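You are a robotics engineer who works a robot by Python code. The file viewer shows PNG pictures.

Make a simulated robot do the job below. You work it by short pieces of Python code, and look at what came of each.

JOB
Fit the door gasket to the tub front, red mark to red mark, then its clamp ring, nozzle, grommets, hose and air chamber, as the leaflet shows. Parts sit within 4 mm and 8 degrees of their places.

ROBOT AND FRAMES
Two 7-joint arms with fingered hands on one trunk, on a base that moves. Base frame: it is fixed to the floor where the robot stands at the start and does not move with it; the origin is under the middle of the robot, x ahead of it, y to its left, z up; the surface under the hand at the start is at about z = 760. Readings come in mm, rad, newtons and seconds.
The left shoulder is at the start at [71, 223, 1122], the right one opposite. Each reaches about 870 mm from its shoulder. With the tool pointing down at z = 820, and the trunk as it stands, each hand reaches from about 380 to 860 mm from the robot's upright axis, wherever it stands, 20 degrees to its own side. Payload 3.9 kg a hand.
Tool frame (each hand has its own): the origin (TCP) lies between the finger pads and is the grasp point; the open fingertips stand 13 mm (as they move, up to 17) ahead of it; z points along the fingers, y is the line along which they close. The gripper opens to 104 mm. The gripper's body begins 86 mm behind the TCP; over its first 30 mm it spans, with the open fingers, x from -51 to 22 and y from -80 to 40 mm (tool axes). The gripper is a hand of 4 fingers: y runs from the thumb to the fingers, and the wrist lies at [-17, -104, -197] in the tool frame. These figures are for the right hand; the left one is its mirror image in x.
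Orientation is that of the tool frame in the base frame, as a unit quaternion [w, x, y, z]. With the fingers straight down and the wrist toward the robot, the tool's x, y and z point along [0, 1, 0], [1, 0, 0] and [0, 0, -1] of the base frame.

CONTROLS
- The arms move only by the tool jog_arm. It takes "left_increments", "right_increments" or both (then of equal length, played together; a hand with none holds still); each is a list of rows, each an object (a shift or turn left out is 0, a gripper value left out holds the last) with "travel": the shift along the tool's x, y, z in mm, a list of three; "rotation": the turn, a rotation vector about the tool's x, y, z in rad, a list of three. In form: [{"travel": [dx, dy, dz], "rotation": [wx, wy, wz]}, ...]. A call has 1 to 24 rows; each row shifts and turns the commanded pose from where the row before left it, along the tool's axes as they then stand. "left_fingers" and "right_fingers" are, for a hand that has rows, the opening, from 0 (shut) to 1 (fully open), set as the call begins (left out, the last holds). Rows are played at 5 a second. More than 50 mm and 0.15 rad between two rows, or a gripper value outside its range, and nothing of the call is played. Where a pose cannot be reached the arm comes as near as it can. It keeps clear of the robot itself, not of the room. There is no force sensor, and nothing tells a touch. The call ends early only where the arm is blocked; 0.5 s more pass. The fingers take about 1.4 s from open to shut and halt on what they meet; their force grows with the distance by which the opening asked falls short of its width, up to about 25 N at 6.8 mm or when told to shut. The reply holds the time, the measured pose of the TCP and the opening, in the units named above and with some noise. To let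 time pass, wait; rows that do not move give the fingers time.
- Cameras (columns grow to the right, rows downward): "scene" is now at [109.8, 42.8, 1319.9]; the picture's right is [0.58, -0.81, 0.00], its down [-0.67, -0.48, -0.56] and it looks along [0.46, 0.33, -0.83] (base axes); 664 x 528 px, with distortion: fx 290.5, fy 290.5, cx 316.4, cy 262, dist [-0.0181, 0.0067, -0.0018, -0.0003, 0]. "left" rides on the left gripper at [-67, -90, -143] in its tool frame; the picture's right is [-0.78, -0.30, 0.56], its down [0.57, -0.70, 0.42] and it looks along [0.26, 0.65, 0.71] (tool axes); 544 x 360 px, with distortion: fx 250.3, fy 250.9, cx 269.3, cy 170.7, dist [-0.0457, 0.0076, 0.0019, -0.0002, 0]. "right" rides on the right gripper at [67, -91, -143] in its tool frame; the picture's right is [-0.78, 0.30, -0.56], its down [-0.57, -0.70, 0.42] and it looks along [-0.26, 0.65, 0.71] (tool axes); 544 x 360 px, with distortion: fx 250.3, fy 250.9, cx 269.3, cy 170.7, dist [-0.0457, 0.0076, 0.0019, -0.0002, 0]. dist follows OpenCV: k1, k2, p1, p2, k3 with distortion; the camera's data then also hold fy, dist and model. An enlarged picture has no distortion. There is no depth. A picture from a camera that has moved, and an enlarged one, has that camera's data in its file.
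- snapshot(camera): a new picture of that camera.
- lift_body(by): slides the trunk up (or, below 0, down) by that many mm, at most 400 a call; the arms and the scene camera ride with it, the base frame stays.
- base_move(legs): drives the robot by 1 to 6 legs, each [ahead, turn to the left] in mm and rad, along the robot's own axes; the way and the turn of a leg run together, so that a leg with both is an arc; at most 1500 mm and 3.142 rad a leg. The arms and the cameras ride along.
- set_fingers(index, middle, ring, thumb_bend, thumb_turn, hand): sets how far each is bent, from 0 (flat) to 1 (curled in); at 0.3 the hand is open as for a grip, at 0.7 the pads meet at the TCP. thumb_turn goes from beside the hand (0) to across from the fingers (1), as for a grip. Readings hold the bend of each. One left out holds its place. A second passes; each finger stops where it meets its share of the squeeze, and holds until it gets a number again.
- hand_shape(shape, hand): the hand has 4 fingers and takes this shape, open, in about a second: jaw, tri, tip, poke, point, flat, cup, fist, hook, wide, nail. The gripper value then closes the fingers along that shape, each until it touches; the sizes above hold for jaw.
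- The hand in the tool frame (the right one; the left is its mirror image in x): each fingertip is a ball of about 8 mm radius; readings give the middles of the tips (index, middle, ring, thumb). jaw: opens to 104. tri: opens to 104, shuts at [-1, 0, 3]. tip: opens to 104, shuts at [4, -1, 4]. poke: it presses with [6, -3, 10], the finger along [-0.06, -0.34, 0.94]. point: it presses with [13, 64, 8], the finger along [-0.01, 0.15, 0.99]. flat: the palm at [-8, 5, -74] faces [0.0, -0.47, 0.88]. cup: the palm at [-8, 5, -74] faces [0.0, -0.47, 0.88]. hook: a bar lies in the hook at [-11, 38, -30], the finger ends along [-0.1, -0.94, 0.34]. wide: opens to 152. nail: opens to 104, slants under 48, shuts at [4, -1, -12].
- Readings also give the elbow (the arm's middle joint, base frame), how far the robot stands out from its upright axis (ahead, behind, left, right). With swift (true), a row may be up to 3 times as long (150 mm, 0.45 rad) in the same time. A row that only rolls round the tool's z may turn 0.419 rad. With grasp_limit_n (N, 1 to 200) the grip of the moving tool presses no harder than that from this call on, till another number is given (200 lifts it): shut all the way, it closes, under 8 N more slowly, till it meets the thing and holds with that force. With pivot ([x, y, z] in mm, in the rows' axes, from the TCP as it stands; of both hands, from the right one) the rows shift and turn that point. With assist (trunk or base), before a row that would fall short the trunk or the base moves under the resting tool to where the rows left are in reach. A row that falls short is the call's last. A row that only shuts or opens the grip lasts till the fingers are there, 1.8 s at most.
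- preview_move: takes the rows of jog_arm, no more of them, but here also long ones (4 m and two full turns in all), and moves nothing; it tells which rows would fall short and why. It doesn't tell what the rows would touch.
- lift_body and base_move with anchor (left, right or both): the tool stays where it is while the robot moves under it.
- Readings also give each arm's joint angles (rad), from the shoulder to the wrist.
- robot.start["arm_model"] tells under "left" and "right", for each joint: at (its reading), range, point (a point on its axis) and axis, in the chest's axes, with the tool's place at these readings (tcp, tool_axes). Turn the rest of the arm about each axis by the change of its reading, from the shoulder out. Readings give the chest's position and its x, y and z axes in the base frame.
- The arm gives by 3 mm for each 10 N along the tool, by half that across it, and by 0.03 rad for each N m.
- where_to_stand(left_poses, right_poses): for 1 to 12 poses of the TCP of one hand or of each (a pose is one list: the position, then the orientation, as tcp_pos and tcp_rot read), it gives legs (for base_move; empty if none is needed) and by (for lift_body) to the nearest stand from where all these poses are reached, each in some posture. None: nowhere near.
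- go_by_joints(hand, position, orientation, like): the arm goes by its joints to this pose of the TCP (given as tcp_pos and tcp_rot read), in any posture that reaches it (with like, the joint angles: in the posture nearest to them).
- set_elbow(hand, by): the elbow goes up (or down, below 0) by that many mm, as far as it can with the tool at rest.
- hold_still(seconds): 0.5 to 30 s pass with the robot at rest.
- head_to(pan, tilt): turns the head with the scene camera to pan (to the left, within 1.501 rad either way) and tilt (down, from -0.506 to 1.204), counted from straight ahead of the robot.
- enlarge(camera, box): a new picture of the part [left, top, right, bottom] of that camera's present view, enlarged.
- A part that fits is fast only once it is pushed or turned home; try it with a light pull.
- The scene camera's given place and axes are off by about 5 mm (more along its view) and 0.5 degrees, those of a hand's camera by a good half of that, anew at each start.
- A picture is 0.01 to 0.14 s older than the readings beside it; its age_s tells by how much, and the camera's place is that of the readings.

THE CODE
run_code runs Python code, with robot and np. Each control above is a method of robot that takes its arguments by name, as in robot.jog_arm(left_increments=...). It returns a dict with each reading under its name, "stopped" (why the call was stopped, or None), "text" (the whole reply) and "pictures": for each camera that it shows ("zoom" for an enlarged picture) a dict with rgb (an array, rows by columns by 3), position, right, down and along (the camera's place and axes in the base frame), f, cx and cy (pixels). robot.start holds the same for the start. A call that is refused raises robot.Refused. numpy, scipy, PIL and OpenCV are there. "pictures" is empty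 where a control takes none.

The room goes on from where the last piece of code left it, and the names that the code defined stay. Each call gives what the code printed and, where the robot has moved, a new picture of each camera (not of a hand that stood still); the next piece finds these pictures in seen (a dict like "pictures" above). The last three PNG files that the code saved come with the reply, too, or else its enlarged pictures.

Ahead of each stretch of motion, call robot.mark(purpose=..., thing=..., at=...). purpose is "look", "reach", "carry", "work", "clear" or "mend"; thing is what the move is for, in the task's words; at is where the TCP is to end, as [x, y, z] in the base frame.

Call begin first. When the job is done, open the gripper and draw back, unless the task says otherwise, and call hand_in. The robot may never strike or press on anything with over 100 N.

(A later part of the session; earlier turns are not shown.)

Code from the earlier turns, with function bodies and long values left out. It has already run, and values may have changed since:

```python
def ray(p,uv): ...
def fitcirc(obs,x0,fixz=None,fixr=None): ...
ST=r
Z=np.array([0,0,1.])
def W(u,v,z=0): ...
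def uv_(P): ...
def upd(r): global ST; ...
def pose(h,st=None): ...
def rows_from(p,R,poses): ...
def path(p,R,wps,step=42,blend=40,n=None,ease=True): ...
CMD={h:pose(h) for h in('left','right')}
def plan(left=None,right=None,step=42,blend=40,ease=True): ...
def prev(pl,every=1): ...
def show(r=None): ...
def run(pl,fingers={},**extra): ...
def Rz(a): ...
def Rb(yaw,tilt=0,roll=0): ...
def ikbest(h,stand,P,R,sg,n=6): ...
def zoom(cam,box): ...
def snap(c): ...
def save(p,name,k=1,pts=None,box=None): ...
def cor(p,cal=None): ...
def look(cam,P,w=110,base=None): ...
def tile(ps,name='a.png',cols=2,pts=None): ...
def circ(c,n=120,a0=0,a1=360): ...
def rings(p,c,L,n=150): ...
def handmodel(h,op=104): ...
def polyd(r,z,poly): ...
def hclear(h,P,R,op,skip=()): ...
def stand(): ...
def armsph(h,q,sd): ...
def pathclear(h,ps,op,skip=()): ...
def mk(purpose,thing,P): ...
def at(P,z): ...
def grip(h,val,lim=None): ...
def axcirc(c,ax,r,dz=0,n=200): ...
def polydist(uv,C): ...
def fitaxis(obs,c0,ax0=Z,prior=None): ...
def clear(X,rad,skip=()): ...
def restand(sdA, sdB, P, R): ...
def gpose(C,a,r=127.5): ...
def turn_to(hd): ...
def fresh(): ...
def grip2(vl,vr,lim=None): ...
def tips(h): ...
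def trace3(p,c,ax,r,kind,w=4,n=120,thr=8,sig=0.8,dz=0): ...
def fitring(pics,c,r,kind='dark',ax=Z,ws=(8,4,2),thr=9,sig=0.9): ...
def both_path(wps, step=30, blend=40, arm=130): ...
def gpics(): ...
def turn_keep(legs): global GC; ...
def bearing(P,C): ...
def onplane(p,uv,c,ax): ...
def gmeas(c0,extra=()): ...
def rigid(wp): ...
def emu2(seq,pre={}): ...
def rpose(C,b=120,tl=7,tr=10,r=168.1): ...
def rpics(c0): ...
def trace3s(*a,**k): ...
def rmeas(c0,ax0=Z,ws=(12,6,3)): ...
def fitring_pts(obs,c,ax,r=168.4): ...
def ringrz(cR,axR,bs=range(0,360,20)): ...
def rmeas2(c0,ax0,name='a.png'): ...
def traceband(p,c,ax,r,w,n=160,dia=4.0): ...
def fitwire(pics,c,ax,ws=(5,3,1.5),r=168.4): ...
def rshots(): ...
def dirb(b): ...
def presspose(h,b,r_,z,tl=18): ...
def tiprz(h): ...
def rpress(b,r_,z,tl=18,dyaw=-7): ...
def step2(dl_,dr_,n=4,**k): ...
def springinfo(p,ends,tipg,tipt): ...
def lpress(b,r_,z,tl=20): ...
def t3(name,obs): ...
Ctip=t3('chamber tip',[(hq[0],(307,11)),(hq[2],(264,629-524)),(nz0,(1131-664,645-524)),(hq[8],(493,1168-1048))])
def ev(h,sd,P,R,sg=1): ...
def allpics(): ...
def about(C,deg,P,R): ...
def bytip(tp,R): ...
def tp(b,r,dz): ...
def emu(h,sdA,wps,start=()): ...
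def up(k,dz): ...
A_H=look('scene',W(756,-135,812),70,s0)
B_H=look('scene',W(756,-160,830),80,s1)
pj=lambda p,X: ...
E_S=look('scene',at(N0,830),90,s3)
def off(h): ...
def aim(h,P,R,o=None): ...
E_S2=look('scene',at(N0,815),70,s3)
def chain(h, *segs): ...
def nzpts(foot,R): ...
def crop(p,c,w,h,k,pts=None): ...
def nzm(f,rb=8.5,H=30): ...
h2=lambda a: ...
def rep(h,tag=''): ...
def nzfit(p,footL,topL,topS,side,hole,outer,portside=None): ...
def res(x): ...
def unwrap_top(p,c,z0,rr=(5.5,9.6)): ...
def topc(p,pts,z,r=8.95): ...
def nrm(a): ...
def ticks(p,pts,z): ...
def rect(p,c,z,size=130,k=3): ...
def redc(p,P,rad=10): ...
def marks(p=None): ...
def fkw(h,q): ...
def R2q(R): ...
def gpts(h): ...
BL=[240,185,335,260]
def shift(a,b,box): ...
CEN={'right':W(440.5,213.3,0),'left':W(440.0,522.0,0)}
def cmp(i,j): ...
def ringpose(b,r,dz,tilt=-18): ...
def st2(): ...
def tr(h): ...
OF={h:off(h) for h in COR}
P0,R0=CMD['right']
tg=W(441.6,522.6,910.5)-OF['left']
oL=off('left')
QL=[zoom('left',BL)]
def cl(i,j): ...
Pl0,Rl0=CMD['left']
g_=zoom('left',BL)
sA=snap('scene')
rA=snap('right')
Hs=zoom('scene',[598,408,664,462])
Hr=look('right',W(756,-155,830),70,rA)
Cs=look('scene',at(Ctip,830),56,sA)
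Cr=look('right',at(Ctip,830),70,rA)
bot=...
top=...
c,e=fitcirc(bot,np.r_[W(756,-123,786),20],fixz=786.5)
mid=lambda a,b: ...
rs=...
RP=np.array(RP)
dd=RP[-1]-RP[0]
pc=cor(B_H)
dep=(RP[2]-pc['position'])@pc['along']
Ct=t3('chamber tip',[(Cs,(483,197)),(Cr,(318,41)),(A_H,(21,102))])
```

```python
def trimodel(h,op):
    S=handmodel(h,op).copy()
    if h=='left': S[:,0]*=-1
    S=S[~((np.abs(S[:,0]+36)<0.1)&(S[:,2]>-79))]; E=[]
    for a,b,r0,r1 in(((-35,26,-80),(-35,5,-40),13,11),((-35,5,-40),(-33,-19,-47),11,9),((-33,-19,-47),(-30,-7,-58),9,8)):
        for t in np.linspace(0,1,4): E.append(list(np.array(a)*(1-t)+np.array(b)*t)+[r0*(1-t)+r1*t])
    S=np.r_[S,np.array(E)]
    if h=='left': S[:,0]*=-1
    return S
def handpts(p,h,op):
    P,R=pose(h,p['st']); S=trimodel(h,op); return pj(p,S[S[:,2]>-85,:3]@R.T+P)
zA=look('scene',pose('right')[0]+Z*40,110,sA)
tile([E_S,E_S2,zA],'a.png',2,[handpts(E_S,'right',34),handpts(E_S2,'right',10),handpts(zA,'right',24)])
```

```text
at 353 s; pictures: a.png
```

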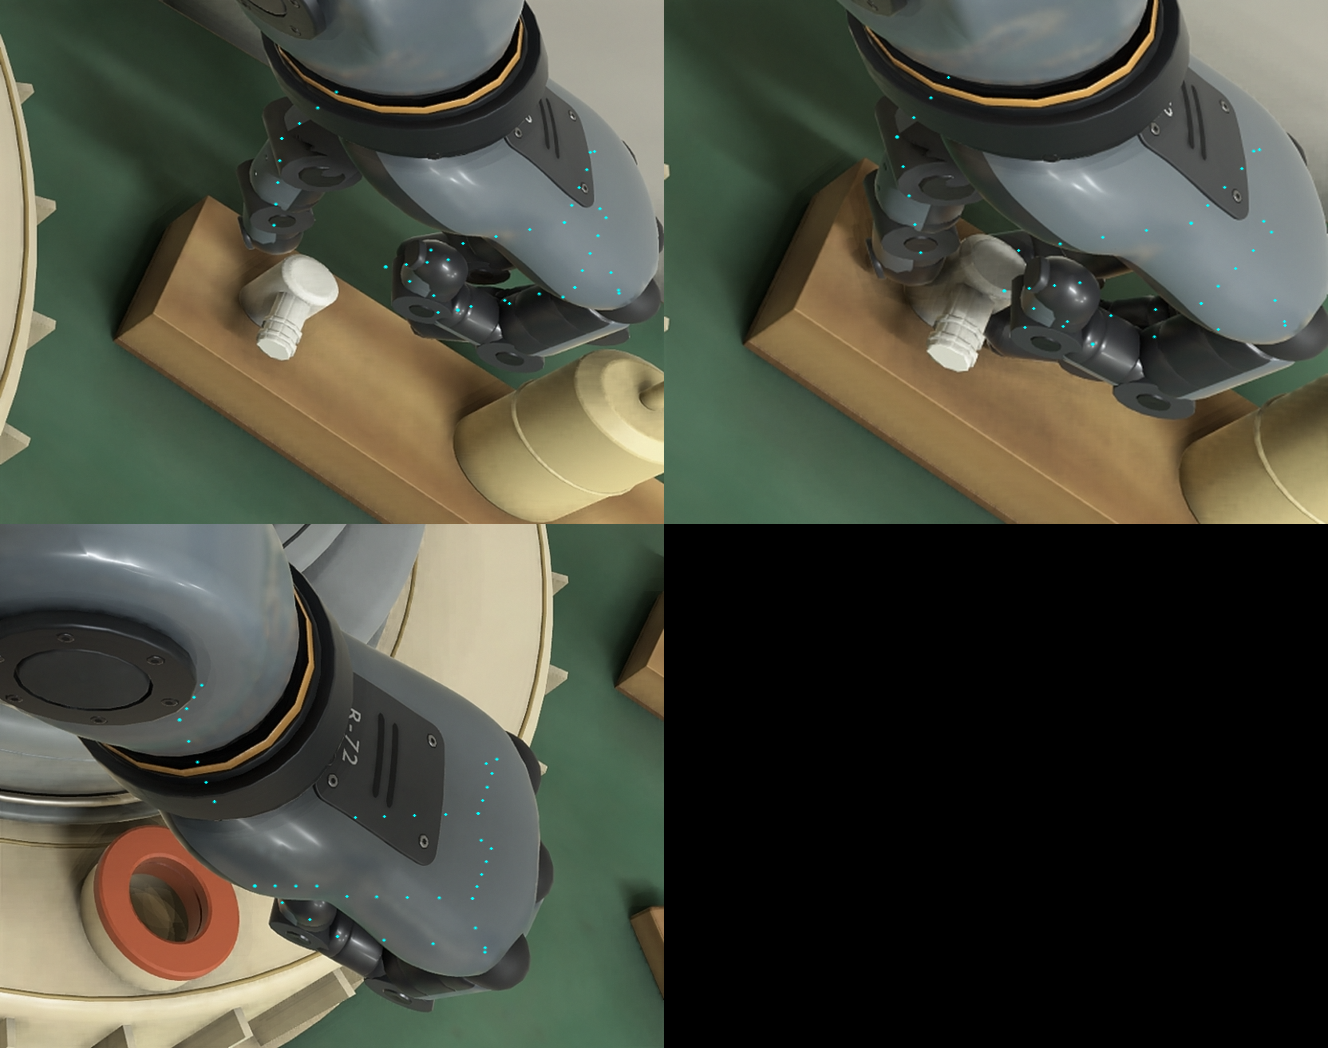

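```python
def intool(p,uv,x):
    P,R=pose('right',p['st']); pc=cor(p); d=ray(pc,np.array(uv,float))[0]; o=R.T@(pc['position']-P); d=R.T@d; return (o+d*(x-o[0])/d[0]).round()
for p,a,b in((E_S,(510,360),(420,314)),(E_S2,(490,402),(386,345)),(zA,(401,472),(303,413))):
    print([intool(p,a,x).tolist() for x in(-42,-45)],[intool(p,b,x).tolist() for x in(-39,-42)])
print('thumb IP',intool(E_S,(277,221),-9),intool(E_S,(320,176),-10))
def tri_tool(obs):
    A=np.zeros((3,3)); b=np.zeros(3)
    for p,uv in obs:
        P,R=pose('right',p['st']); pc=cor(p); d=R.T@ray(pc,np.array(uv,float))[0]; o=R.T@(pc['position']-P); M_=np.eye(3)-np.outer(d,d); A+=M_; b+=M_@o
    return np.linalg.solve(A,b).round()
print('PIP',tri_tool([(E_S,(510,360)),(zA,(401,472))]),'DIP',tri_tool([(E_S,(420,314)),(zA,(303,413))]))
```

```text
[[-42.0, 23.0, -33.0], [-45.0, 20.0, -38.0]] [[-39.0, -4.0, -37.0], [-42.0, -7.0, -41.0]]
[[-42.0, 22.0, -34.0], [-45.0, 19.0, -40.0]] [[-39.0, -5.0, -39.0], [-42.0, -7.0, -44.0]]
[[-42.0, 23.0, -36.0], [-45.0, 19.0, -47.0]] [[-39.0, -4.0, -41.0], [-42.0, -7.0, -52.0]]
thumb IP [ -9. -33. -15.] [-10. -38. -50.]
PIP [-40.  25. -30.] DIP [-36.  -1. -32.]
at 353 s; pictures: none, as the robot has not moved
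```

```python
def trimodel(h,op):
    S=handmodel('right',op).copy(); S=S[S[:,2]<-83]; E=[]; o=op/2+8; k=op/104
    def seg(a,b,r0,r1,n=5):
        for t in np.linspace(0,1,n): E.append(list(np.array(a)*(1-t)+np.array(b)*t)+[r0*(1-t)+r1*t])
    for x0,x1 in((9.5,13),(-11,-11)):
        seg((x0,o-1,8),(x0,o,3),7,7.5,2); seg((x0,o,3),(x0,o+7,-14),7.5,9.5,4); seg((x0,o+7,-14),(x1,33+32*k,-38),9.5,11); seg((x1,33+32*k,-38),(x1,38,-78),11,13)
    seg((0,-o+1,7),(0,-o,2),7,8,2); seg((0,-o,2),(0,-o-7+8*k,-15),8,10,4); seg((0,-o-7+8*k,-15),(1,-32-24*k,-50),10,12.5); seg((1,-32-24*k,-50),(0,-50,-95),12.5,20)
    seg((-35,38,-76),(-33,23,-33),13,11); seg((-33,23,-33),(-31,-4,-37),11,10); seg((-31,-4,-37),(-30,-7,-57),10,8)
    S=np.r_[S,np.array(E)]
    if h=='left': S[:,0]*=-1
    return S
def cyld(X,c,ax,s0,s1,r):
    d=X-c; s=d@ax; q=np.linalg.norm(d-np.outer(s,ax),axis=1); a=np.maximum(s0-s,s-s1); b=q-r
    return np.where((a>0)|(b>0),np.hypot(np.maximum(a,0),np.maximum(b,0)),np.maximum(a,b))
HB=W(756.8,-144.5,785.3); hb=-79.0
def hosed(X,rad,foot,b):
    ax=dirb(b)*np.cos(np.radians(35))+Z*np.sin(np.radians(35)); c=foot+Z*28.3
    return np.minimum(cyld(X,c,ax,17,71,28),cyld(X,c,ax,0,95,19.8)+np.where(X[:,2]<foot[2]+24,99,0))-rad
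def hosegrip(side,dy,roll,tilt,foot,b,gz=15):
    R=Rb(b-90*side+dy,tilt,roll); return foot+Z*gz-R@np.array([-0.7,0,3.5]),R
FT=at(CEN['left'],909.2); hbT=132.4
for side,dys,rolls in((1,(0,-10,-20),(0,10,20,30)),(-1,(0,10),(-35,-45,-55))):
  for dy in dys:
    for ro in rolls:
        P,R=hosegrip(side,dy,ro,0,HB,hb); P2,R2=hosegrip(side,dy,ro,0,FT,hbT); o=[]
        for op in(32,56):
            S=trimodel('right',op); X=S[:,:3]@R.T+P; d=hosed(X,S[:,3],HB,hb); o.append((round(d.min(),1),S[d.argmin(),:3].round().tolist()))
        ch=(cyld(X,at(Ct,785),Z,0,88,17.5)-S[:,3]).min(); X2=S[:,:3]@R2.T+P2
        print(side,dy,ro,'hose',o,'chamber',round(ch),'low',round((X[:,2]-S[:,3]).min()-785.3,1),'gasket',round(clear(X2,S[:,3])['gasket'],1),'ik',ev('right',stand(),P,R),ev('right',stand(),P2,R2))
```

```text
1 0 0 hose [(np.float64(-3.5), [10.0, 34.0, -20.0]), (np.float64(5.3), [0.0, -40.0, -24.0])] chamber 61 low 3.5 gasket 17.4 ik 66.48 -0.29
1 0 10 hose [(np.float64(-1.9), [0.0, -27.0, -9.0]), (np.float64(7.5), [10.0, 43.0, -14.0])] chamber 43 low 1.8 gasket 9.0 ik 52.78 -0.3
1 0 20 hose [(np.float64(-1.2), [0.0, -27.0, -9.0]), (np.float64(8.5), [10.0, 41.0, -8.0])] chamber 22 low 0.2 gasket 0.6 ik 57.91 -0.21
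1 0 30 hose [(np.float64(-1.0), [10.0, 26.0, -3.0]), (np.float64(9.4), [10.0, 38.0, -3.0])] chamber 2 low -1.0 gasket -7.1 ik 54.7 -0.23
1 -10 0 hose [(np.float64(-5.4), [0.0, -31.0, -24.0]), (np.float64(1.7), [0.0, -40.0, -24.0])] chamber 60 low 3.5 gasket 15.0 ik 73.8 -0.46
1 -10 10 hose [(np.float64(-2.2), [0.0, -27.0, -9.0]), (np.float64(4.2), [0.0, -40.0, -24.0])] chamber 42 low 1.8 gasket 6.8 ik 65.74 -0.31
1 -10 20 hose [(np.float64(-1.8), [0.0, -27.0, -9.0]), (np.float64(7.5), [0.0, -40.0, -24.0])] chamber 23 low 0.2 gasket -1.5 ik 67.54 -0.1
1 -10 30 hose [(np.float64(-1.3), [0.0, -27.0, -9.0]), (np.float64(9.2), [0.0, -38.0, -9.0])] chamber 6 low -1.0 gasket -9.9 ik 73.97 2.3
1 -20 0 hose [(np.float64(-9.2), [0.0, -31.0, -24.0]), (np.float64(-1.3), [0.0, -39.0, -15.0])] chamber 56 low 3.5 gasket 13.4 ik 79.29 -0.5
1 -20 10 hose [(np.float64(-5.8), [0.0, -31.0, -24.0]), (np.float64(0.6), [0.0, -39.0, -15.0])] chamber 41 low 1.8 gasket 5.9 ik 77.63 -0.35
1 -20 20 hose [(np.float64(-2.1), [0.0, -27.0, -9.0]), (np.float64(3.1), [0.0, -39.0, -15.0])] chamber 24 low 0.2 gasket -2.1 ik 78.5 -0.27
1 -20 30 hose [(np.float64(-1.5), [0.0, -27.0, -9.0]), (np.float64(5.8), [0.0, -39.0, -15.0])] chamber 11 low -1.0 gasket -12.9 ik 86.36 -0.07
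-1 0 -35 hose [(np.float64(-9.5), [-32.0, 3.0, -36.0]), (np.float64(-9.5), [-32.0, 3.0, -36.0])] chamber 24 low -1.5 gasket 10.4 ik -0.04 -0.36
-1 0 -45 hose [(np.float64(-4.7), [-32.0, 3.0, -36.0]), (np.float64(-4.7), [-32.0, 3.0, -36.0])] chamber 12 low -2.4 gasket -4.0 ik -0.04 -0.39
-1 0 -55 hose [(np.float64(-1.6), [-11.0, 26.0, -3.0]), (np.float64(2.0), [-32.0, 10.0, -35.0])] chamber 4 low -2.9 gasket -18.6 ik -0.07 -0.3
-1 10 -35 hose [(np.float64(-9.2), [-32.0, 3.0, -36.0]), (np.float64(-9.2), [-32.0, 3.0, -36.0])] chamber 25 low -1.5 gasket 4.5 ik 14.52 -0.24
-1 10 -45 hose [(np.float64(-4.4), [-32.0, 3.0, -36.0]), (np.float64(-4.4), [-32.0, 3.0, -36.0])] chamber 16 low -2.4 gasket -9.0 ik -0.04 2.12
-1 10 -55 hose [(np.float64(-0.8), [-11.0, 26.0, -3.0]), (np.float64(2.7), [-32.0, 3.0, -36.0])] chamber 9 low -2.9 gasket -20.9 ik -0.05 9.85
at 353 s; pictures: none, as the robot has not moved
```

```python
def openring(op):
    S=trimodel('right',op)[:-15]; E=[]
    for a,b,r0,r1 in(((-35,60,4),(-35,66,-38),8,11),((-35,66,-38),(-35,38,-76),11,13)):
        for t in np.linspace(0,1,5): E.append(list(np.array(a)*(1-t)+np.array(b)*t)+[r0*(1-t)+r1*t])
    return np.r_[S,np.array(E)]
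qr=np.array(ST['right_joint angles'])
for dy in(-10,0,10):
    for ro in(-15,-22,-30):
        P,R=hosegrip(-1,dy,ro,0,HB,hb,18); P2,R2=hosegrip(-1,dy,ro,0,FT,hbT,18); o=[]
        for op in(34,58):
            S=openring(op); X=S[:,:3]@R.T+P; ax=dirb(hb)*np.cos(np.radians(35))+Z*np.sin(np.radians(35)); d=cyld(X,HB+Z*28.3,ax,17,71,28)-S[:,3]; o.append((float(round(d.min(),1)),S[d.argmin(),:3].round().tolist()))
        ch=(cyld(X,at(Ct,785),Z,0,88,17.5)-S[:,3]).min(); X2=S[:,:3]@R2.T+P2
        q,e=ikbest('right',stand(),P,R,1); q2,e2_=ikbest('right',stand(),P2,R2,1)
        print(dy,ro,'bellows',o,'chamber',round(ch),'low',round((X[:,2]-S[:,3]).min()-785.3,1),'gasket',round(clear(X2,S[:,3])['gasket'],1),'ik',e,q.round(1),e2_)
```

```text
-10 -15 bellows [(-5.7, [-11.0, 32.0, -14.0]), (3.8, [-11.0, 42.0, -8.0])] chamber 57 low 4.0 gasket 26.7 ik -0.37 [ 0.1  1.3 -0.9  1.1 -2.5  0.4 -2.1] -0.44
-10 -22 bellows [(-4.1, [-11.0, 32.0, -14.0]), (3.9, [-11.0, 39.0, -3.0])] chamber 44 low 3.0 gasket 24.5 ik -0.2 [ 0.2  1.3 -1.   1.1 -2.7  0.5 -1.9] -0.48
-10 -30 bellows [(-1.9, [-11.0, 32.0, -14.0]), (4.1, [-11.0, 39.0, -3.0])] chamber 30 low 2.0 gasket 21.4 ik -0.19 [ 0.8  1.3 -1.8  1.1 -2.7  0.6 -1.6] -0.52
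0 -15 bellows [(-1.1, [-11.0, 32.0, -14.0]), (7.6, [-11.0, 42.0, -8.0])] chamber 56 low 4.0 gasket 25.1 ik -0.39 [-0.2  0.6  0.5  1.  -2.4  0.6  2.6] -0.36
0 -22 bellows [(0.6, [-11.0, 32.0, -14.0]), (8.2, [-11.0, 39.0, -3.0])] chamber 44 low 3.0 gasket 22.5 ik -0.25 [-0.2  1.2 -0.3  1.1 -2.6  0.4 -2.6] -0.35
0 -30 bellows [(2.7, [-11.0, 32.0, -14.0]), (8.5, [-11.0, 39.0, -3.0])] chamber 32 low 2.0 gasket 18.3 ik 5.95 [ 0.1  1.3 -0.8  1.2 -2.8  0.5 -2.1] -0.4
10 -15 bellows [(2.0, [0.0, -32.0, -24.0]), (6.8, [0.0, -40.0, -15.0])] chamber 49 low 4.0 gasket 17.8 ik -0.75 [-0.2  0.7  0.4  1.  -2.   0.5  2.2] -0.27
10 -22 bellows [(5.0, [0.0, -32.0, -24.0]), (8.7, [0.0, -40.0, -15.0])] chamber 40 low 3.0 gasket 15.6 ik -0.38 [-0.3  0.8  0.2  1.  -2.2  0.4  2.6] -0.3
10 -30 bellows [(7.1, [-11.0, 32.0, -14.0]), (10.9, [0.0, -40.0, -15.0])] chamber 31 low 2.0 gasket 10.9 ik -0.21 [-0.2  0.6  0.5  1.2 -2.7  0.5  2.6] -0.27
at 353 s; pictures: none, as the robot has not moved
```

```python
def hoseseq(dy,ro,ti):
    P,R=hosegrip(-1,dy,ro,ti,HB,hb,18); P2,R2=hosegrip(-1,dy,ro,ti,FT,hbT,18); y0=hb+90+dy
    app=[(W(600,40,1010),Rb(-30,ti,ro/2)),(P-R[:,2]*95,R),(P,R)]
    car=[(P+Z*130,R),(W(640,-20,1040),Rb(y0-25,ti,ro)),(W(480,200,1075),Rb(y0-70,ti,ro)),(W(440,400,1060),Rb(y0-120,ti,ro)),(P2+Z*90,R2),(P2-Z*6,R2),(P2-R2[:,2]*100,R2)]
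    return app,car
for dy,ro,ti in((8,-22,0),(8,-22,-6),(0,-22,-6),(3,-26,-4),(8,-18,-4)):
    app,car=hoseseq(dy,ro,ti)
    print(dy,ro,ti,prev(plan(right=app)).split('\n')[0][:230],'||',robot.preview_move(right_increments=rows_from(*CMD['right'],app+car))['text'].split('\n')[0][:230])
```

```text
8 -22 0 every row is in reach || right hand would fall short: row 8, 9 (row 8: the arm would meet the other arm; short by 72.0 mm and 0.279 rad; another posture of the arm reaches the last pose; with assist the robot looks for a place from which the rows are in r
8 -22 -6 every row is in reach || right hand would fall short: row 8, 9 (row 8: the arm would meet the other arm; short by 67.0 mm and 0.262 rad; another posture of the arm reaches the last pose; with assist the robot looks for a place from which the rows are in r
0 -22 -6 every row is in reach || right hand would fall short: row 8, 9, 10 (row 8: the arm would meet the other arm; short by 77.0 mm and 0.297 rad; another posture of the arm reaches the last pose; with assist the robot looks for a place from which the rows are 
3 -26 -4 every row is in reach || right hand would fall short: row 8, 9, 10 (row 8: the arm would meet the other arm; short by 67.0 mm and 0.262 rad; another posture of the arm reaches the last pose; with assist the robot looks for a place from which the rows are 
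8 -18 -4 every row is in reach || right hand would fall short: row 8, 9, 10 (row 8: the arm would meet the other arm; short by 76.0 mm and 0.297 rad; another posture of the arm reaches the last pose; with assist the robot looks for a place from which the rows are
at 353 s; pictures: scene
```

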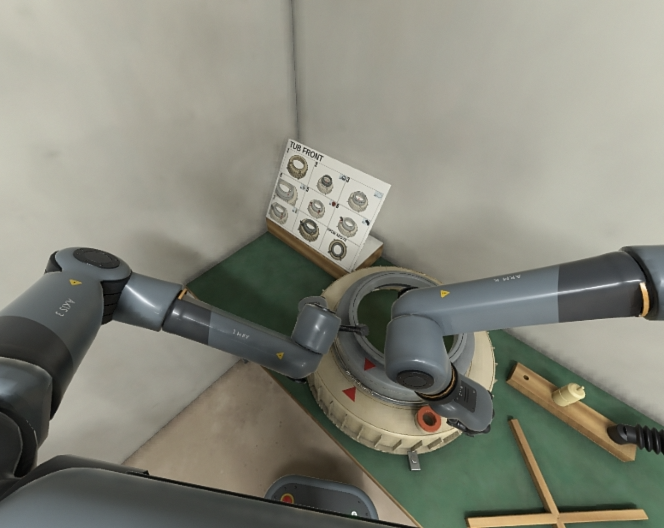

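```python
DY,RO=8,-22
Ph,Rh=hosegrip(-1,DY,RO,0,HB,hb,18)
r=upd(robot.hand_shape(shape='jaw',hand='right'))
Pl0,Rl0=CMD['left']
wl=[(Pl0+Z*50,Rl0),(W(360,600,975),Rb(30,4)),(W(250,690,965),Rb(-12,12))]
wr=[(W(600,40,1010),Rb(-30,0,RO/2)),(Ph+Z*135,Rh),(Ph+Z*75,Rh)]
pl=plan(left=wl,right=wr,blend=25); print(len(pl['left']),prev(pl).split('\n')[0],pathclear('left',wl,52,('pL',)))
S=openring(104); print([round((cyld(S[:,:3]@R.T+P,at(Ct,785),Z,0,88,17.5)-S[:,3]).min()) for P,R in pl['right'][-7:]])
mk('reach','hose',Ph)
if prev(pl).startswith('every'):
    r=run(pl,{'right':0.8},grasp_limit_n=20); show()
rB=snap('right'); Hq=look('right',HB+Z*35+dirb(hb)*25,200,rB)
axh=lambda b:dirb(b)*np.cos(np.radians(35))+Z*np.sin(np.radians(35))
def hosem(foot,b): return np.r_[circ(np.r_[foot,19],30),circ(np.r_[foot+Z*30.7,19],30),axcirc(foot+Z*28.3,axh(b),28,21,36),axcirc(foot+Z*28.3,axh(b),28,67.5,36)]
save(Hq,'a.png',2,pj(Hq,hosem(HB,hb)))
```

```text
15 every row is in reach 19.2
[96, 85, 81, 85, 95, 81, 71]
left uv [251.3 688.4 964.4] err [ 1.6 -1.3 -0.6] 0.009 w 52.2 q [-0.354, 1.318, -0.312, 1.815, -0.932, 0.464, 1.733] elb [-180.  632. 1275.]
right uv [ 753.9 -141.5  881.9] err [-2.5  0.6  0.6] 0.002 w 83.3 q [0.604, 1.655, -1.55, 1.443, -2.876, 0.311, -1.684] elb [ 472. -144. 1373.]
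base [28.4, 213.8, 0.823] chest [25.3, 212.0, 1358.7] out [479.0, 235.0, 567.0, 723.0] t 359.4 stopped None
at 359 s; pictures: scene, right, left, a.png
```

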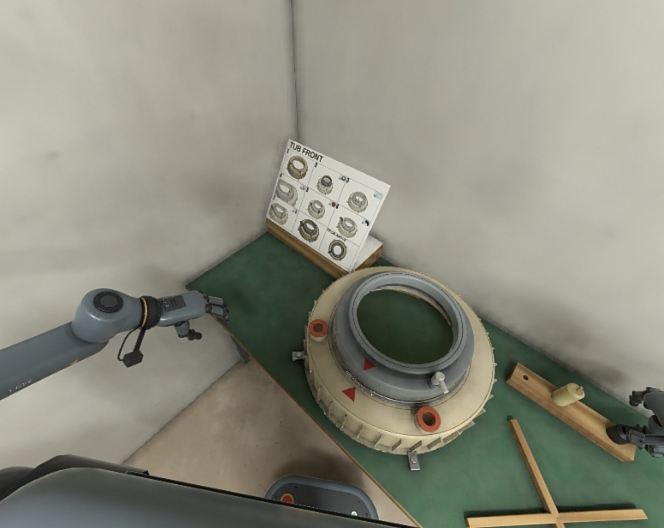

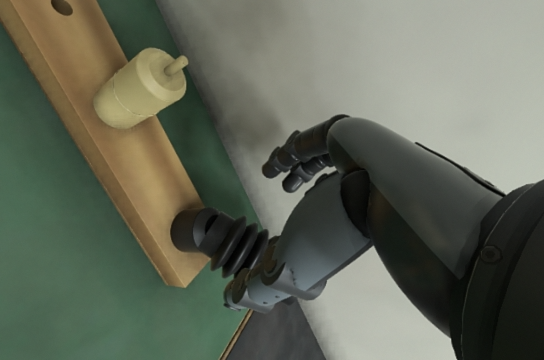

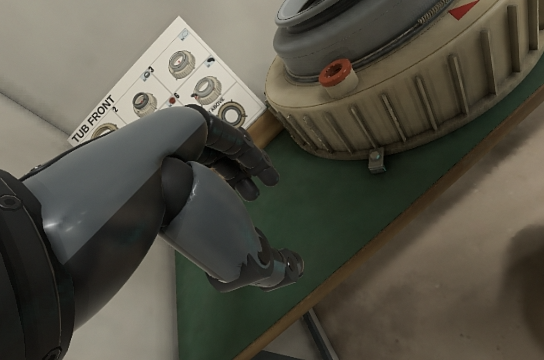

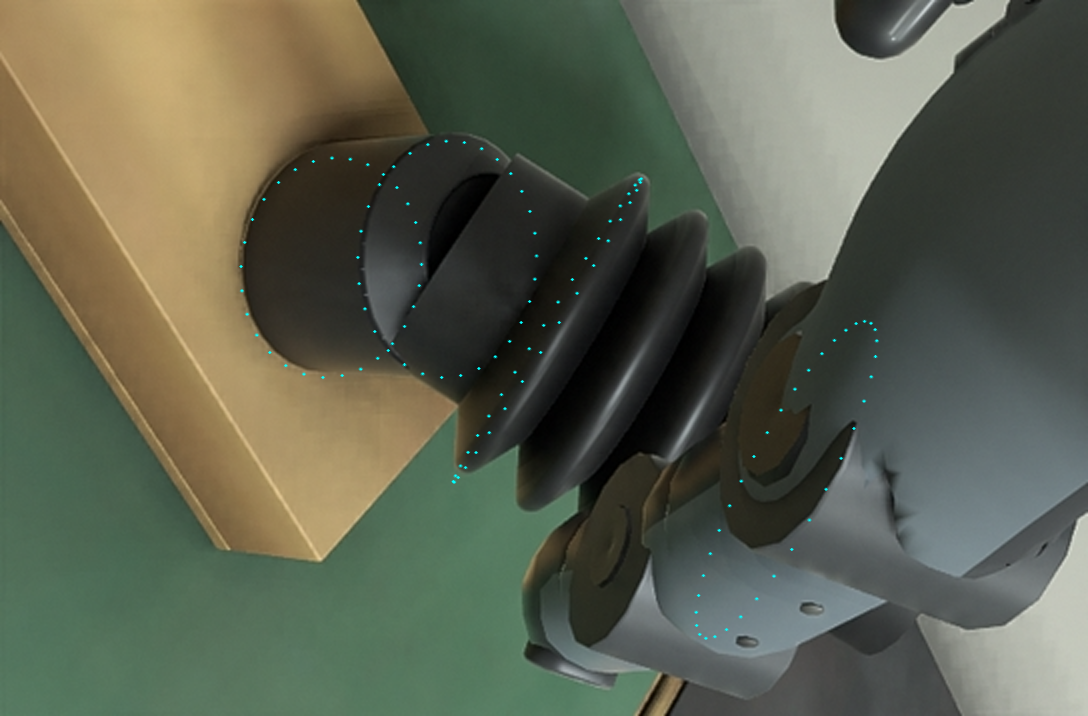

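```python
pc=cor(Hq)
c1,_=fitcirc([(pc,h2([(300,150),(262,185),(245,240),(248,300),(275,350),(320,370)]))],np.r_[HB,19],fixz=786); c2,_=fitcirc([(pc,h2([(420,142),(380,185),(365,245),(370,300),(388,338),(460,133),(495,148)]))],np.r_[HB,19],fixz=816)
print(uv_(c1[:3]).round(1),c1[3].round(1),uv_(c2[:3]).round(1),c2[3].round(1))
for i,(a_,b_) in enumerate((((643,175),(463,470)),((700,211),(525,507)))):
    t3('ridge%d'%i,[(Hq,h2(mid(a_,b_))),(Hr,mid(*rs['Hr'][i])),(B_H,mid(*rs['B'][i])),(Hs,mid(*rs['Hs'][i]))])
app,car=hoseseq(DY,RO,0)
pl=plan(right=[app[-1]]); print(prev(pl).split('\n')[0][:250])
ps=pl['right']+path(*app[-1],car[:-1],n=20,blend=30)
print(robot.preview_move(right_increments=rows_from(*CMD['right'],ps[-24:]))['text'].split('\n')[0][:300])
lB=snap('left'); gl=look('left',at(CEN['left'],900),60,lB); save(gl,'a.png',2)
```

```text
[ 759.  -143.5  786. ] 20.4 [ 758.4 -144.4  816. ] 19.2
ridge0 [ 760.5 -161.7  825.6] [0.2, 0.8, 0.6, 0.7]
ridge1 [ 762.3 -171.1  832.1] [0.5, 0.6, 0.4, 0.7]
every row is in reach
every row is in reach
at 359 s; pictures: scene, a.png
```

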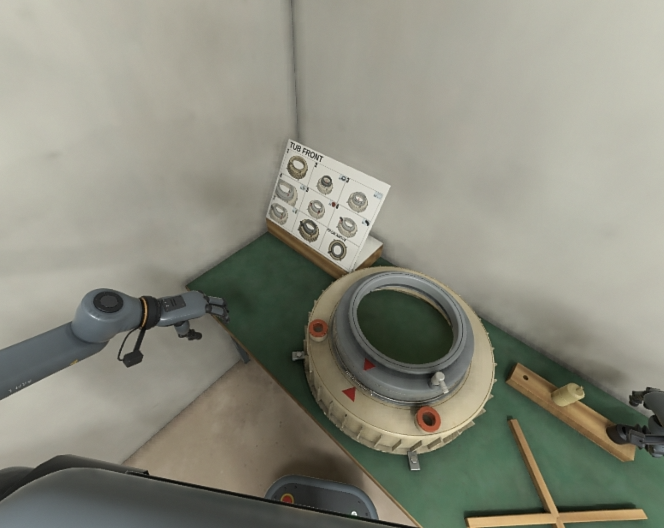

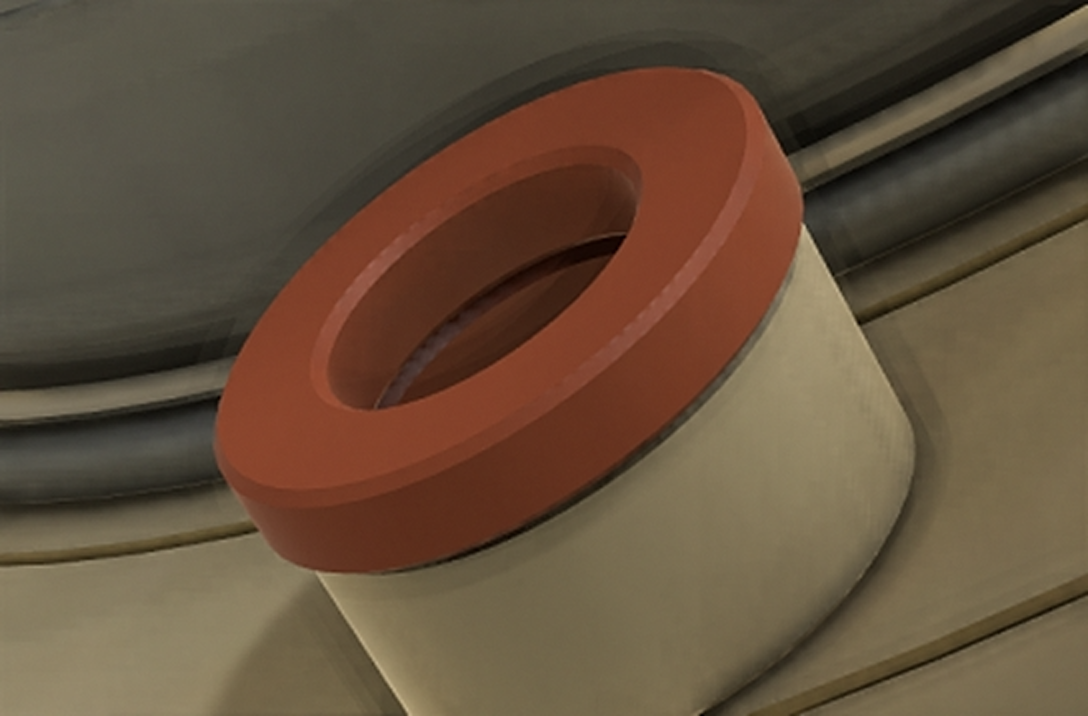

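```python
HB=W(757.7,-144.3,785.3); Ph,Rh=hosegrip(-1,DY,RO,0,HB,hb,18.5)
r=run({'right':path(*CMD['right'],[aim('right',Ph,Rh)],n=5)},{'right':0.72}); rep('right'); e=pose('right')[0]-Ph; print(uv_(e).round(1),ST['right_joint angles'])
if np.abs(e).max()>2 and not r['stopped']:
    r=step2(None,-e*0.8,n=1); print(uv_(pose('right')[0]-Ph).round(1))
print(uv_(tips('right')[0]).round(1),uv_(tips('right')[1]).round(1),uv_(tips('right')[3]).round(1),ST['right_bend'])
Hq2=zoom('right',[200,150,380,290]); save(Hq2,'a.png',2,pj(Hq2,hosem(HB,hb)))
```

```text
tcp [ 757.5 -144.3  804.2] err [-1.9 -0.7 -2. ] 0.002 w 74.9 [[11.4, 44.8, 3.6], [-11.2, 44.3, 3.4], [-33.0, 44.8, 0.4], [0.5, -46.7, 3.3]] None
[ 0.4 -1.8 -2.6] [0.257, 1.393, -1.131, 1.147, -2.866, 0.253, -1.894]
[0.8 0.4 2. ]
[ 797.3 -118.8  801.2] [ 803.6 -138.7  809.9] [ 714.  -157.9  805.5] [0.41, 0.41, 0.41, 0.42, 0.99]
at 362 s; pictures: scene, right, a.png
```

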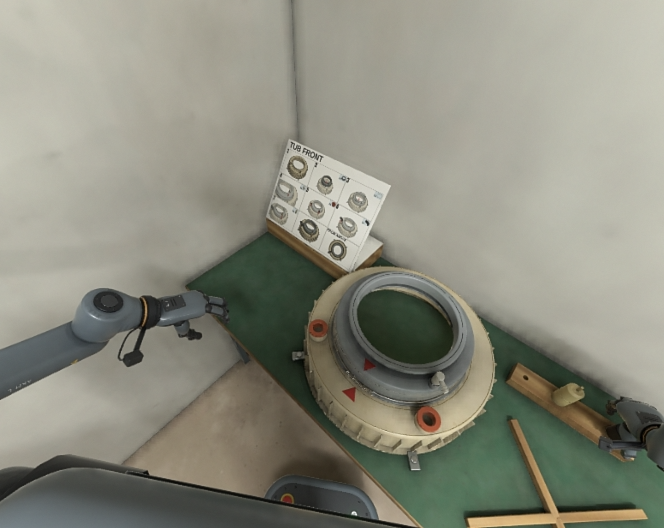

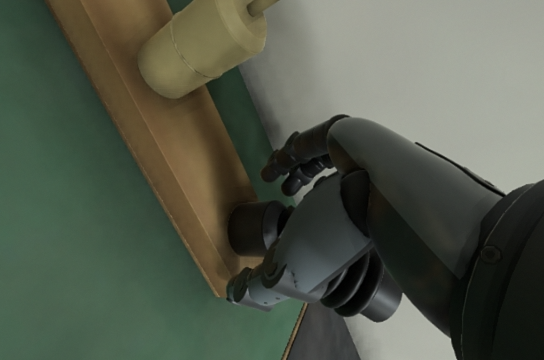

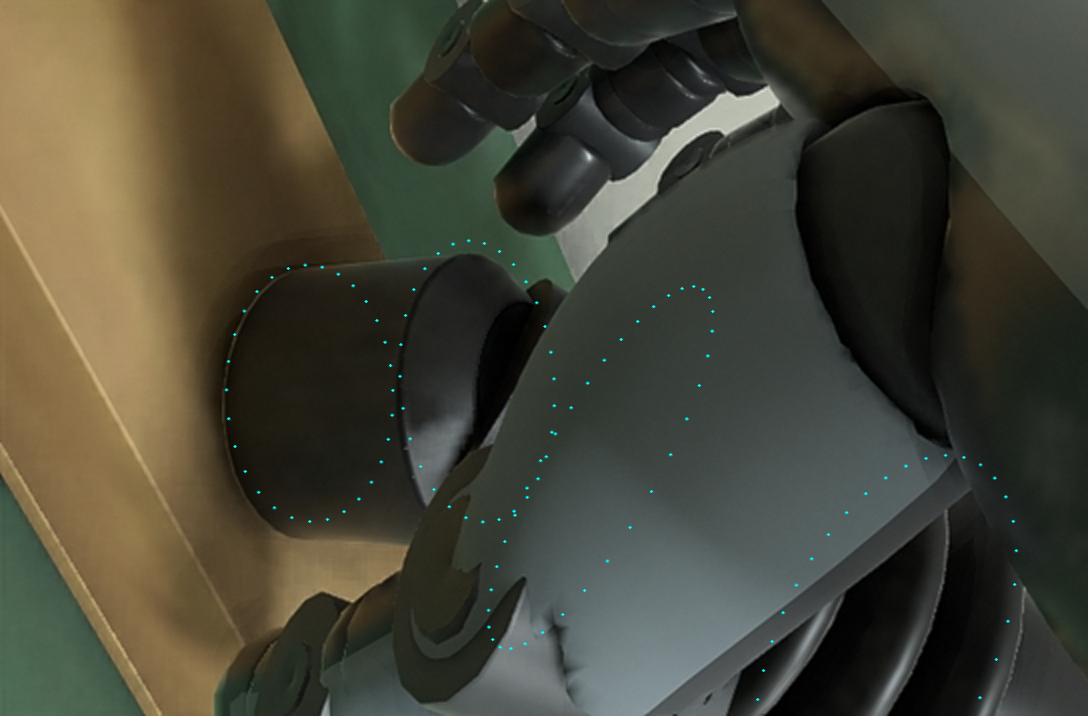

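```python
oh=off('right')
r=upd(robot.set_fingers(index=0.75,middle=0.75,thumb_bend=0.75,hand='right')); rep('right'); print(ST['right_bend'],uv_(off('right')-oh).round(1))
Hq3=zoom('right',[200,150,380,290]); save(Hq3,'a.png',2,pj(Hq3,hosem(HB,hb))); zz=zoom('scene',[580,390,664,470]); save(zz,'b.png',1,pj(zz,hosem(HB,hb)))
```

```text
tcp [ 755.9 -143.7  809.9] err [-3.1 -1.6  1.7] 0.004 w 34.4 [[8.9, 23.5, 3.8], [-11.7, 21.9, 2.3], [-33.0, 44.8, 0.4], [4.5, -24.6, 5.5]] None
[0.57, 0.61, 0.41, 0.65, 0.98] [-1.9 -1.7  1.1]
at 363 s; pictures: scene, right, a.png, b.png
```

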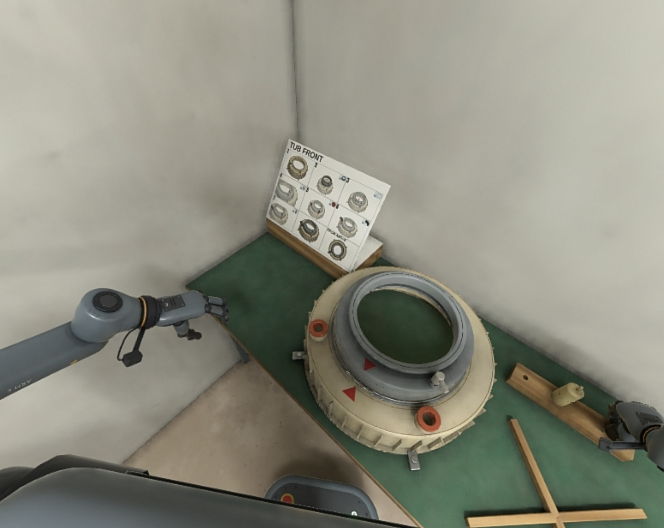

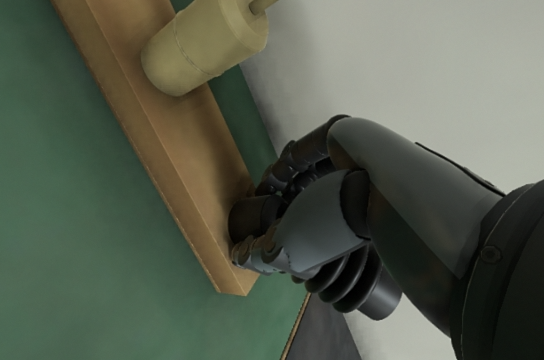

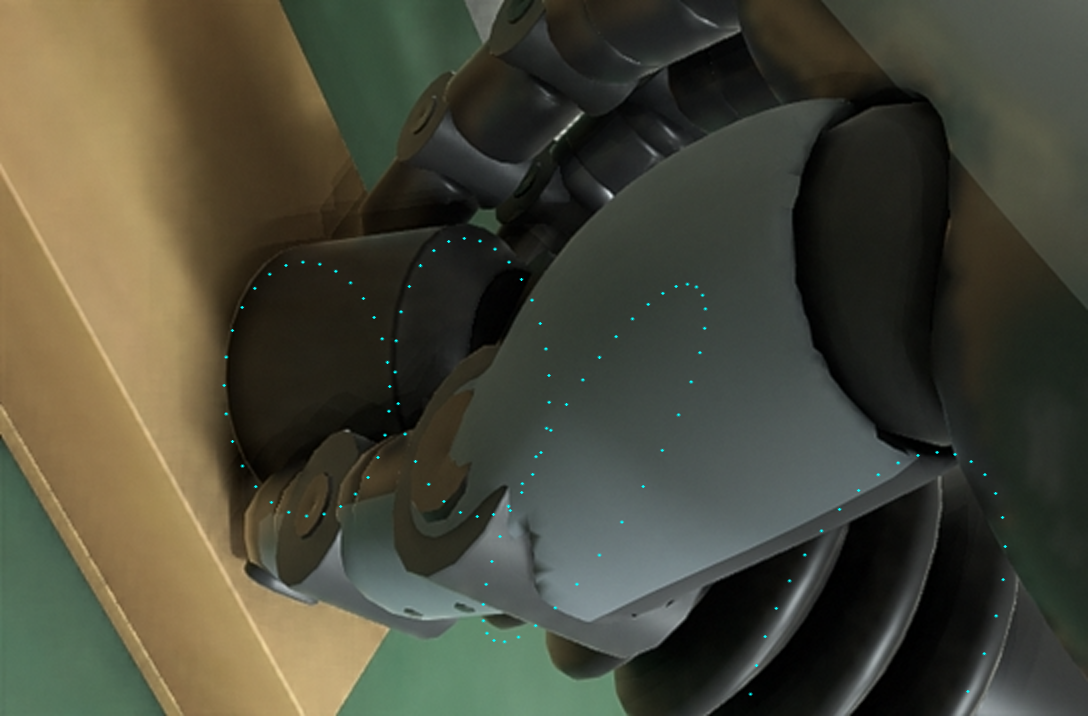

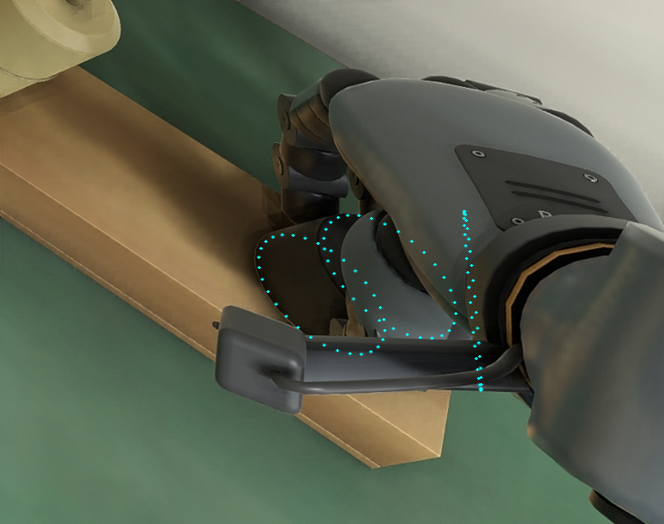

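```python
P0,R0=CMD['right']; d=W(-1.6,-1.3,0); Pm,Rm=pose('right'); HT=Rm.T@(HB-Pm); HR=Rm.copy()
mk('carry','hose',hosegrip(-1,DY,RO,0,FT,hbT,20.5)[0])
r=run({'right':[(P0+d+Z*z,R0) for z in(3,9,18,30,45)]}); rep('right'); print(ST['right_bend'],ST['right_joint angles'])
P,R=pose('right'); foot=P+R@HT
Hq4=zoom('right',[180,150,400,320]); save(Hq4,'a.png',2,pj(Hq4,np.r_[hosem(foot,hb),circ(np.r_[foot-Z*20,13],24)])); zz=zoom('scene',[580,390,664,470]); save(zz,'b.png',1,pj(zz,np.r_[hosem(foot,hb),circ(np.r_[foot-Z*20,13],24)]))
```

```text
tcp [ 757.6 -142.2  854.6] err [0.2 1.2 1.4] 0.002 w 34.4 [[9.6, 25.1, 3.8], [-11.7, 21.9, 2.3], [-33.0, 44.8, 0.4], [6.1, -24.2, 5.8]] None
[0.57, 0.61, 0.41, 0.66, 0.97] [0.15, 1.539, -0.993, 1.306, -2.688, 0.279, -2.058]
at 365 s; pictures: scene, right, a.png, b.png
```

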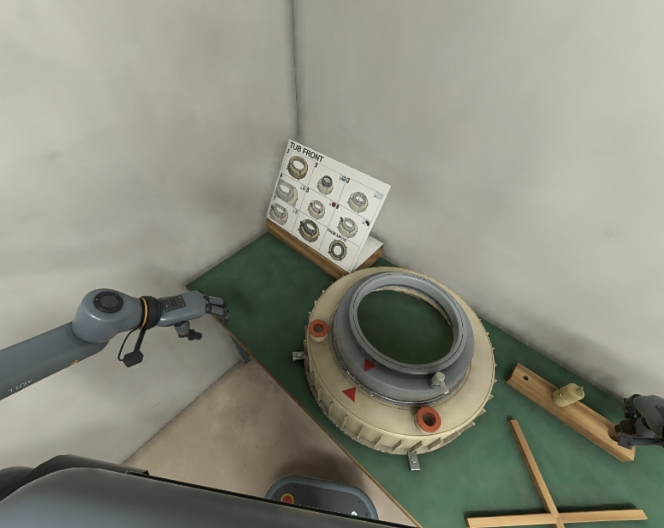

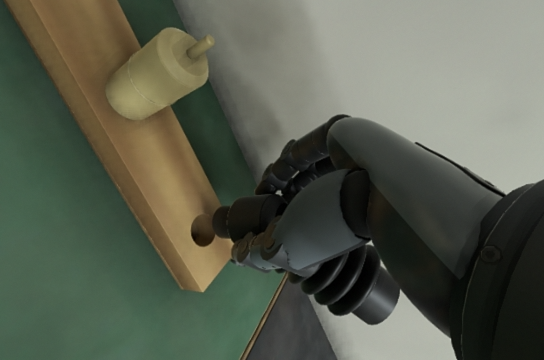

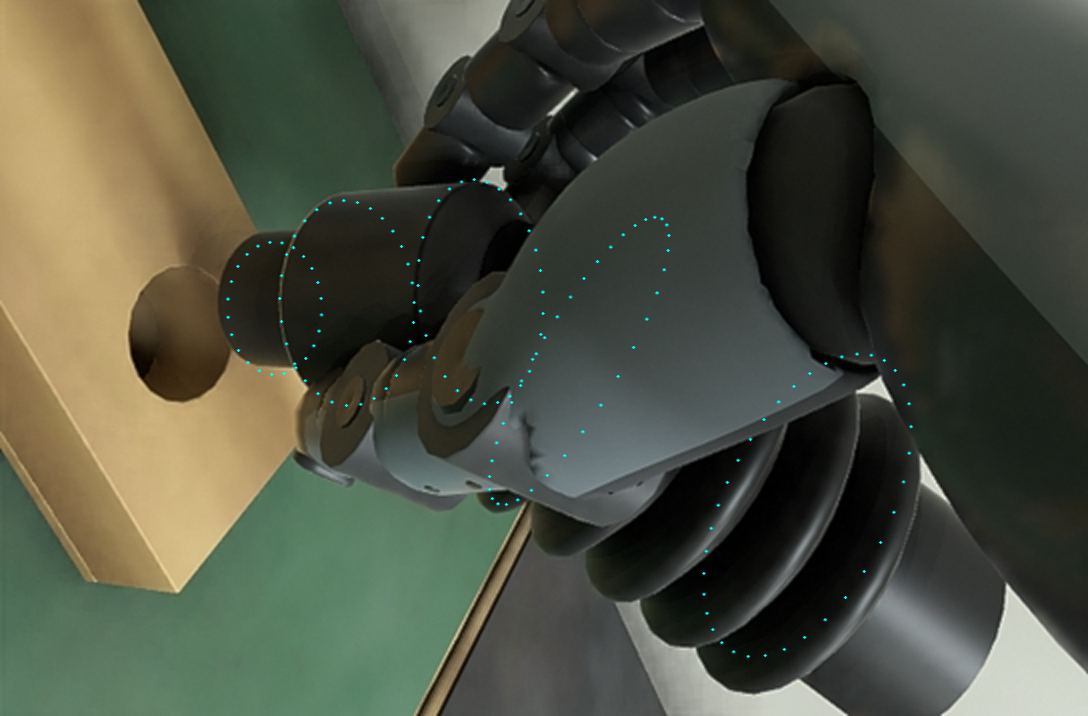

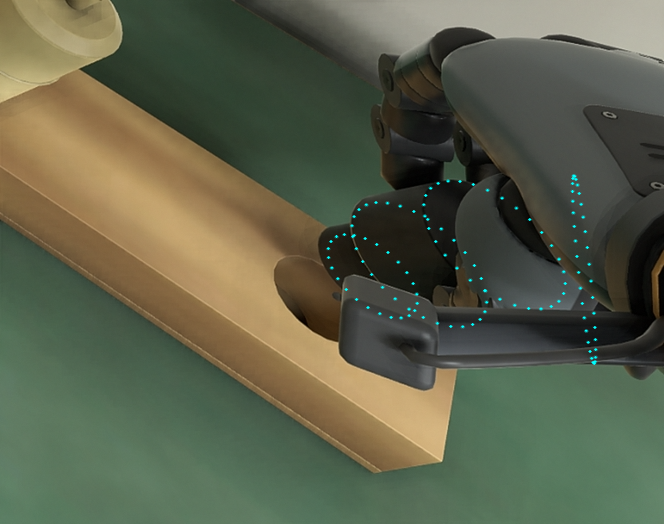

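```python
P0,R0=CMD['right']; o=off('right'); y0=hb+90+DY
R2=Rz(hbT-360-hb)@R0; hov=FT+Z*35-R2@HT-o
w=[(at(P0,960),R0),(W(660,-30,1035),Rb(y0-22,0,RO)),(W(500,200,1070),Rb(y0-68,0,RO)),(W(445,400,1062),Rb(y0-118,0,RO)),(hov+Z*65,R2),(hov,R2)]
pl=plan(right=w,step=40,blend=35); print(len(pl['right']))
t=robot.preview_move(right_increments=rows_from(*CMD['right'],pl['right'][1::2]+[pl['right'][-1]]))['text'].split('\n')[0]; print(t[:250])
def hosespheres(foot,b): return np.array([np.r_[foot-Z*12,16],np.r_[foot+Z*15,24]]+[np.r_[foot+Z*28.3+axh(b)*s_,28] for s_ in(21,44,67)]+[np.r_[foot+Z*28.3+axh(b)*85,22]])
cl_=[]
for P,R in pl['right']:
    b=hb+np.degrees(np.arctan2(*(R@R0.T)[[1,0],0])); S=hosespheres(P+R@HT,b); S2=openring(34)
    cl_.append((round(min(clear(S[:,:3],S[:,3]).values())),round(min(clear(S2[:,:3]@R.T+P,S2[:,3]).values()))))
print(cl_)
if t.startswith('every'):
    r=run(pl); rep('right'); print(ST['right_joint angles'])
```

```text
28
every row is in reach
[(87, 48), (87, 48), (92, 52), (114, 70), (142, 93), (166, 117), (191, 141), (172, 166), (151, 171), (136, 163), (127, 144), (108, 113), (78, 84), (47, 67), (29, 65), (25, 61), (28, 58), (41, 62), (40, 75), (39, 74), (38, 72), (36, 69), (34, 65), (36, 63), (43, 65), (49, 66), (29, 46), (12, 35)]
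 tcp [443.4 522.1 969.2] err [1.9 0.8 1.8] 0.001 w 34.2 [[9.6, 25.1, 3.8], [-11.6, 21.0, 1.4], [-33.0, 44.8, 0.4], [6.1, -24.2, 5.8]] None
[1.306, 0.19, -1.695, 0.604, -0.881, 1.644, 0.136]
at 372 s; pictures: scene, right
```

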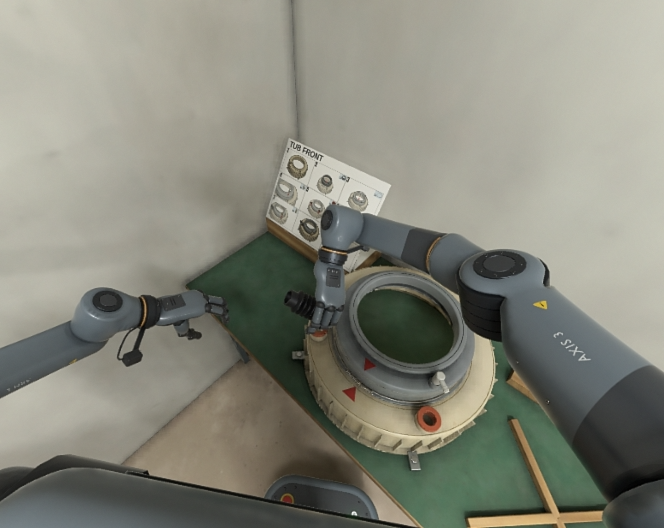

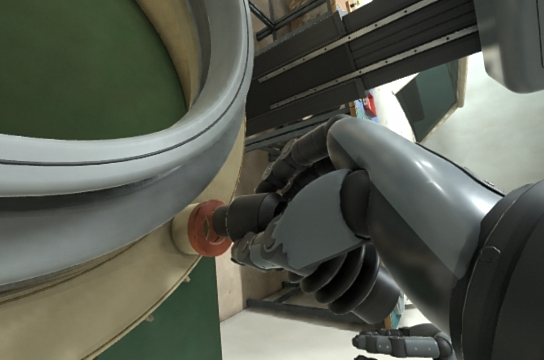

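```python
P,R=pose('right'); foot=P+R@HT
sC=snap('scene'); lC=snap('left'); rC=snap('right')
J_s=look('scene',foot+Z*25+dirb(hbT)*30,70,sC); J_l=look('left',foot+dirb(hbT)*15,130,lC); J_r=zoom('right',[165,175,305,275]); J_r2=zoom('right',[280,215,420,330])
hm=lambda f,b:np.r_[hosem(f,b),circ(np.r_[f-Z*21,13],24),circ(np.r_[FT,13.6],30)]
save(J_s,'a.png',2,pj(J_s,hm(foot,hbT))); save(J_l,'b.png',2,pj(J_l,hm(foot,hbT))); save(J_r,'c.png',2,pj(J_r,hm(foot,hbT)))
```

```text
at 372 s; pictures: a.png, b.png, c.png
```

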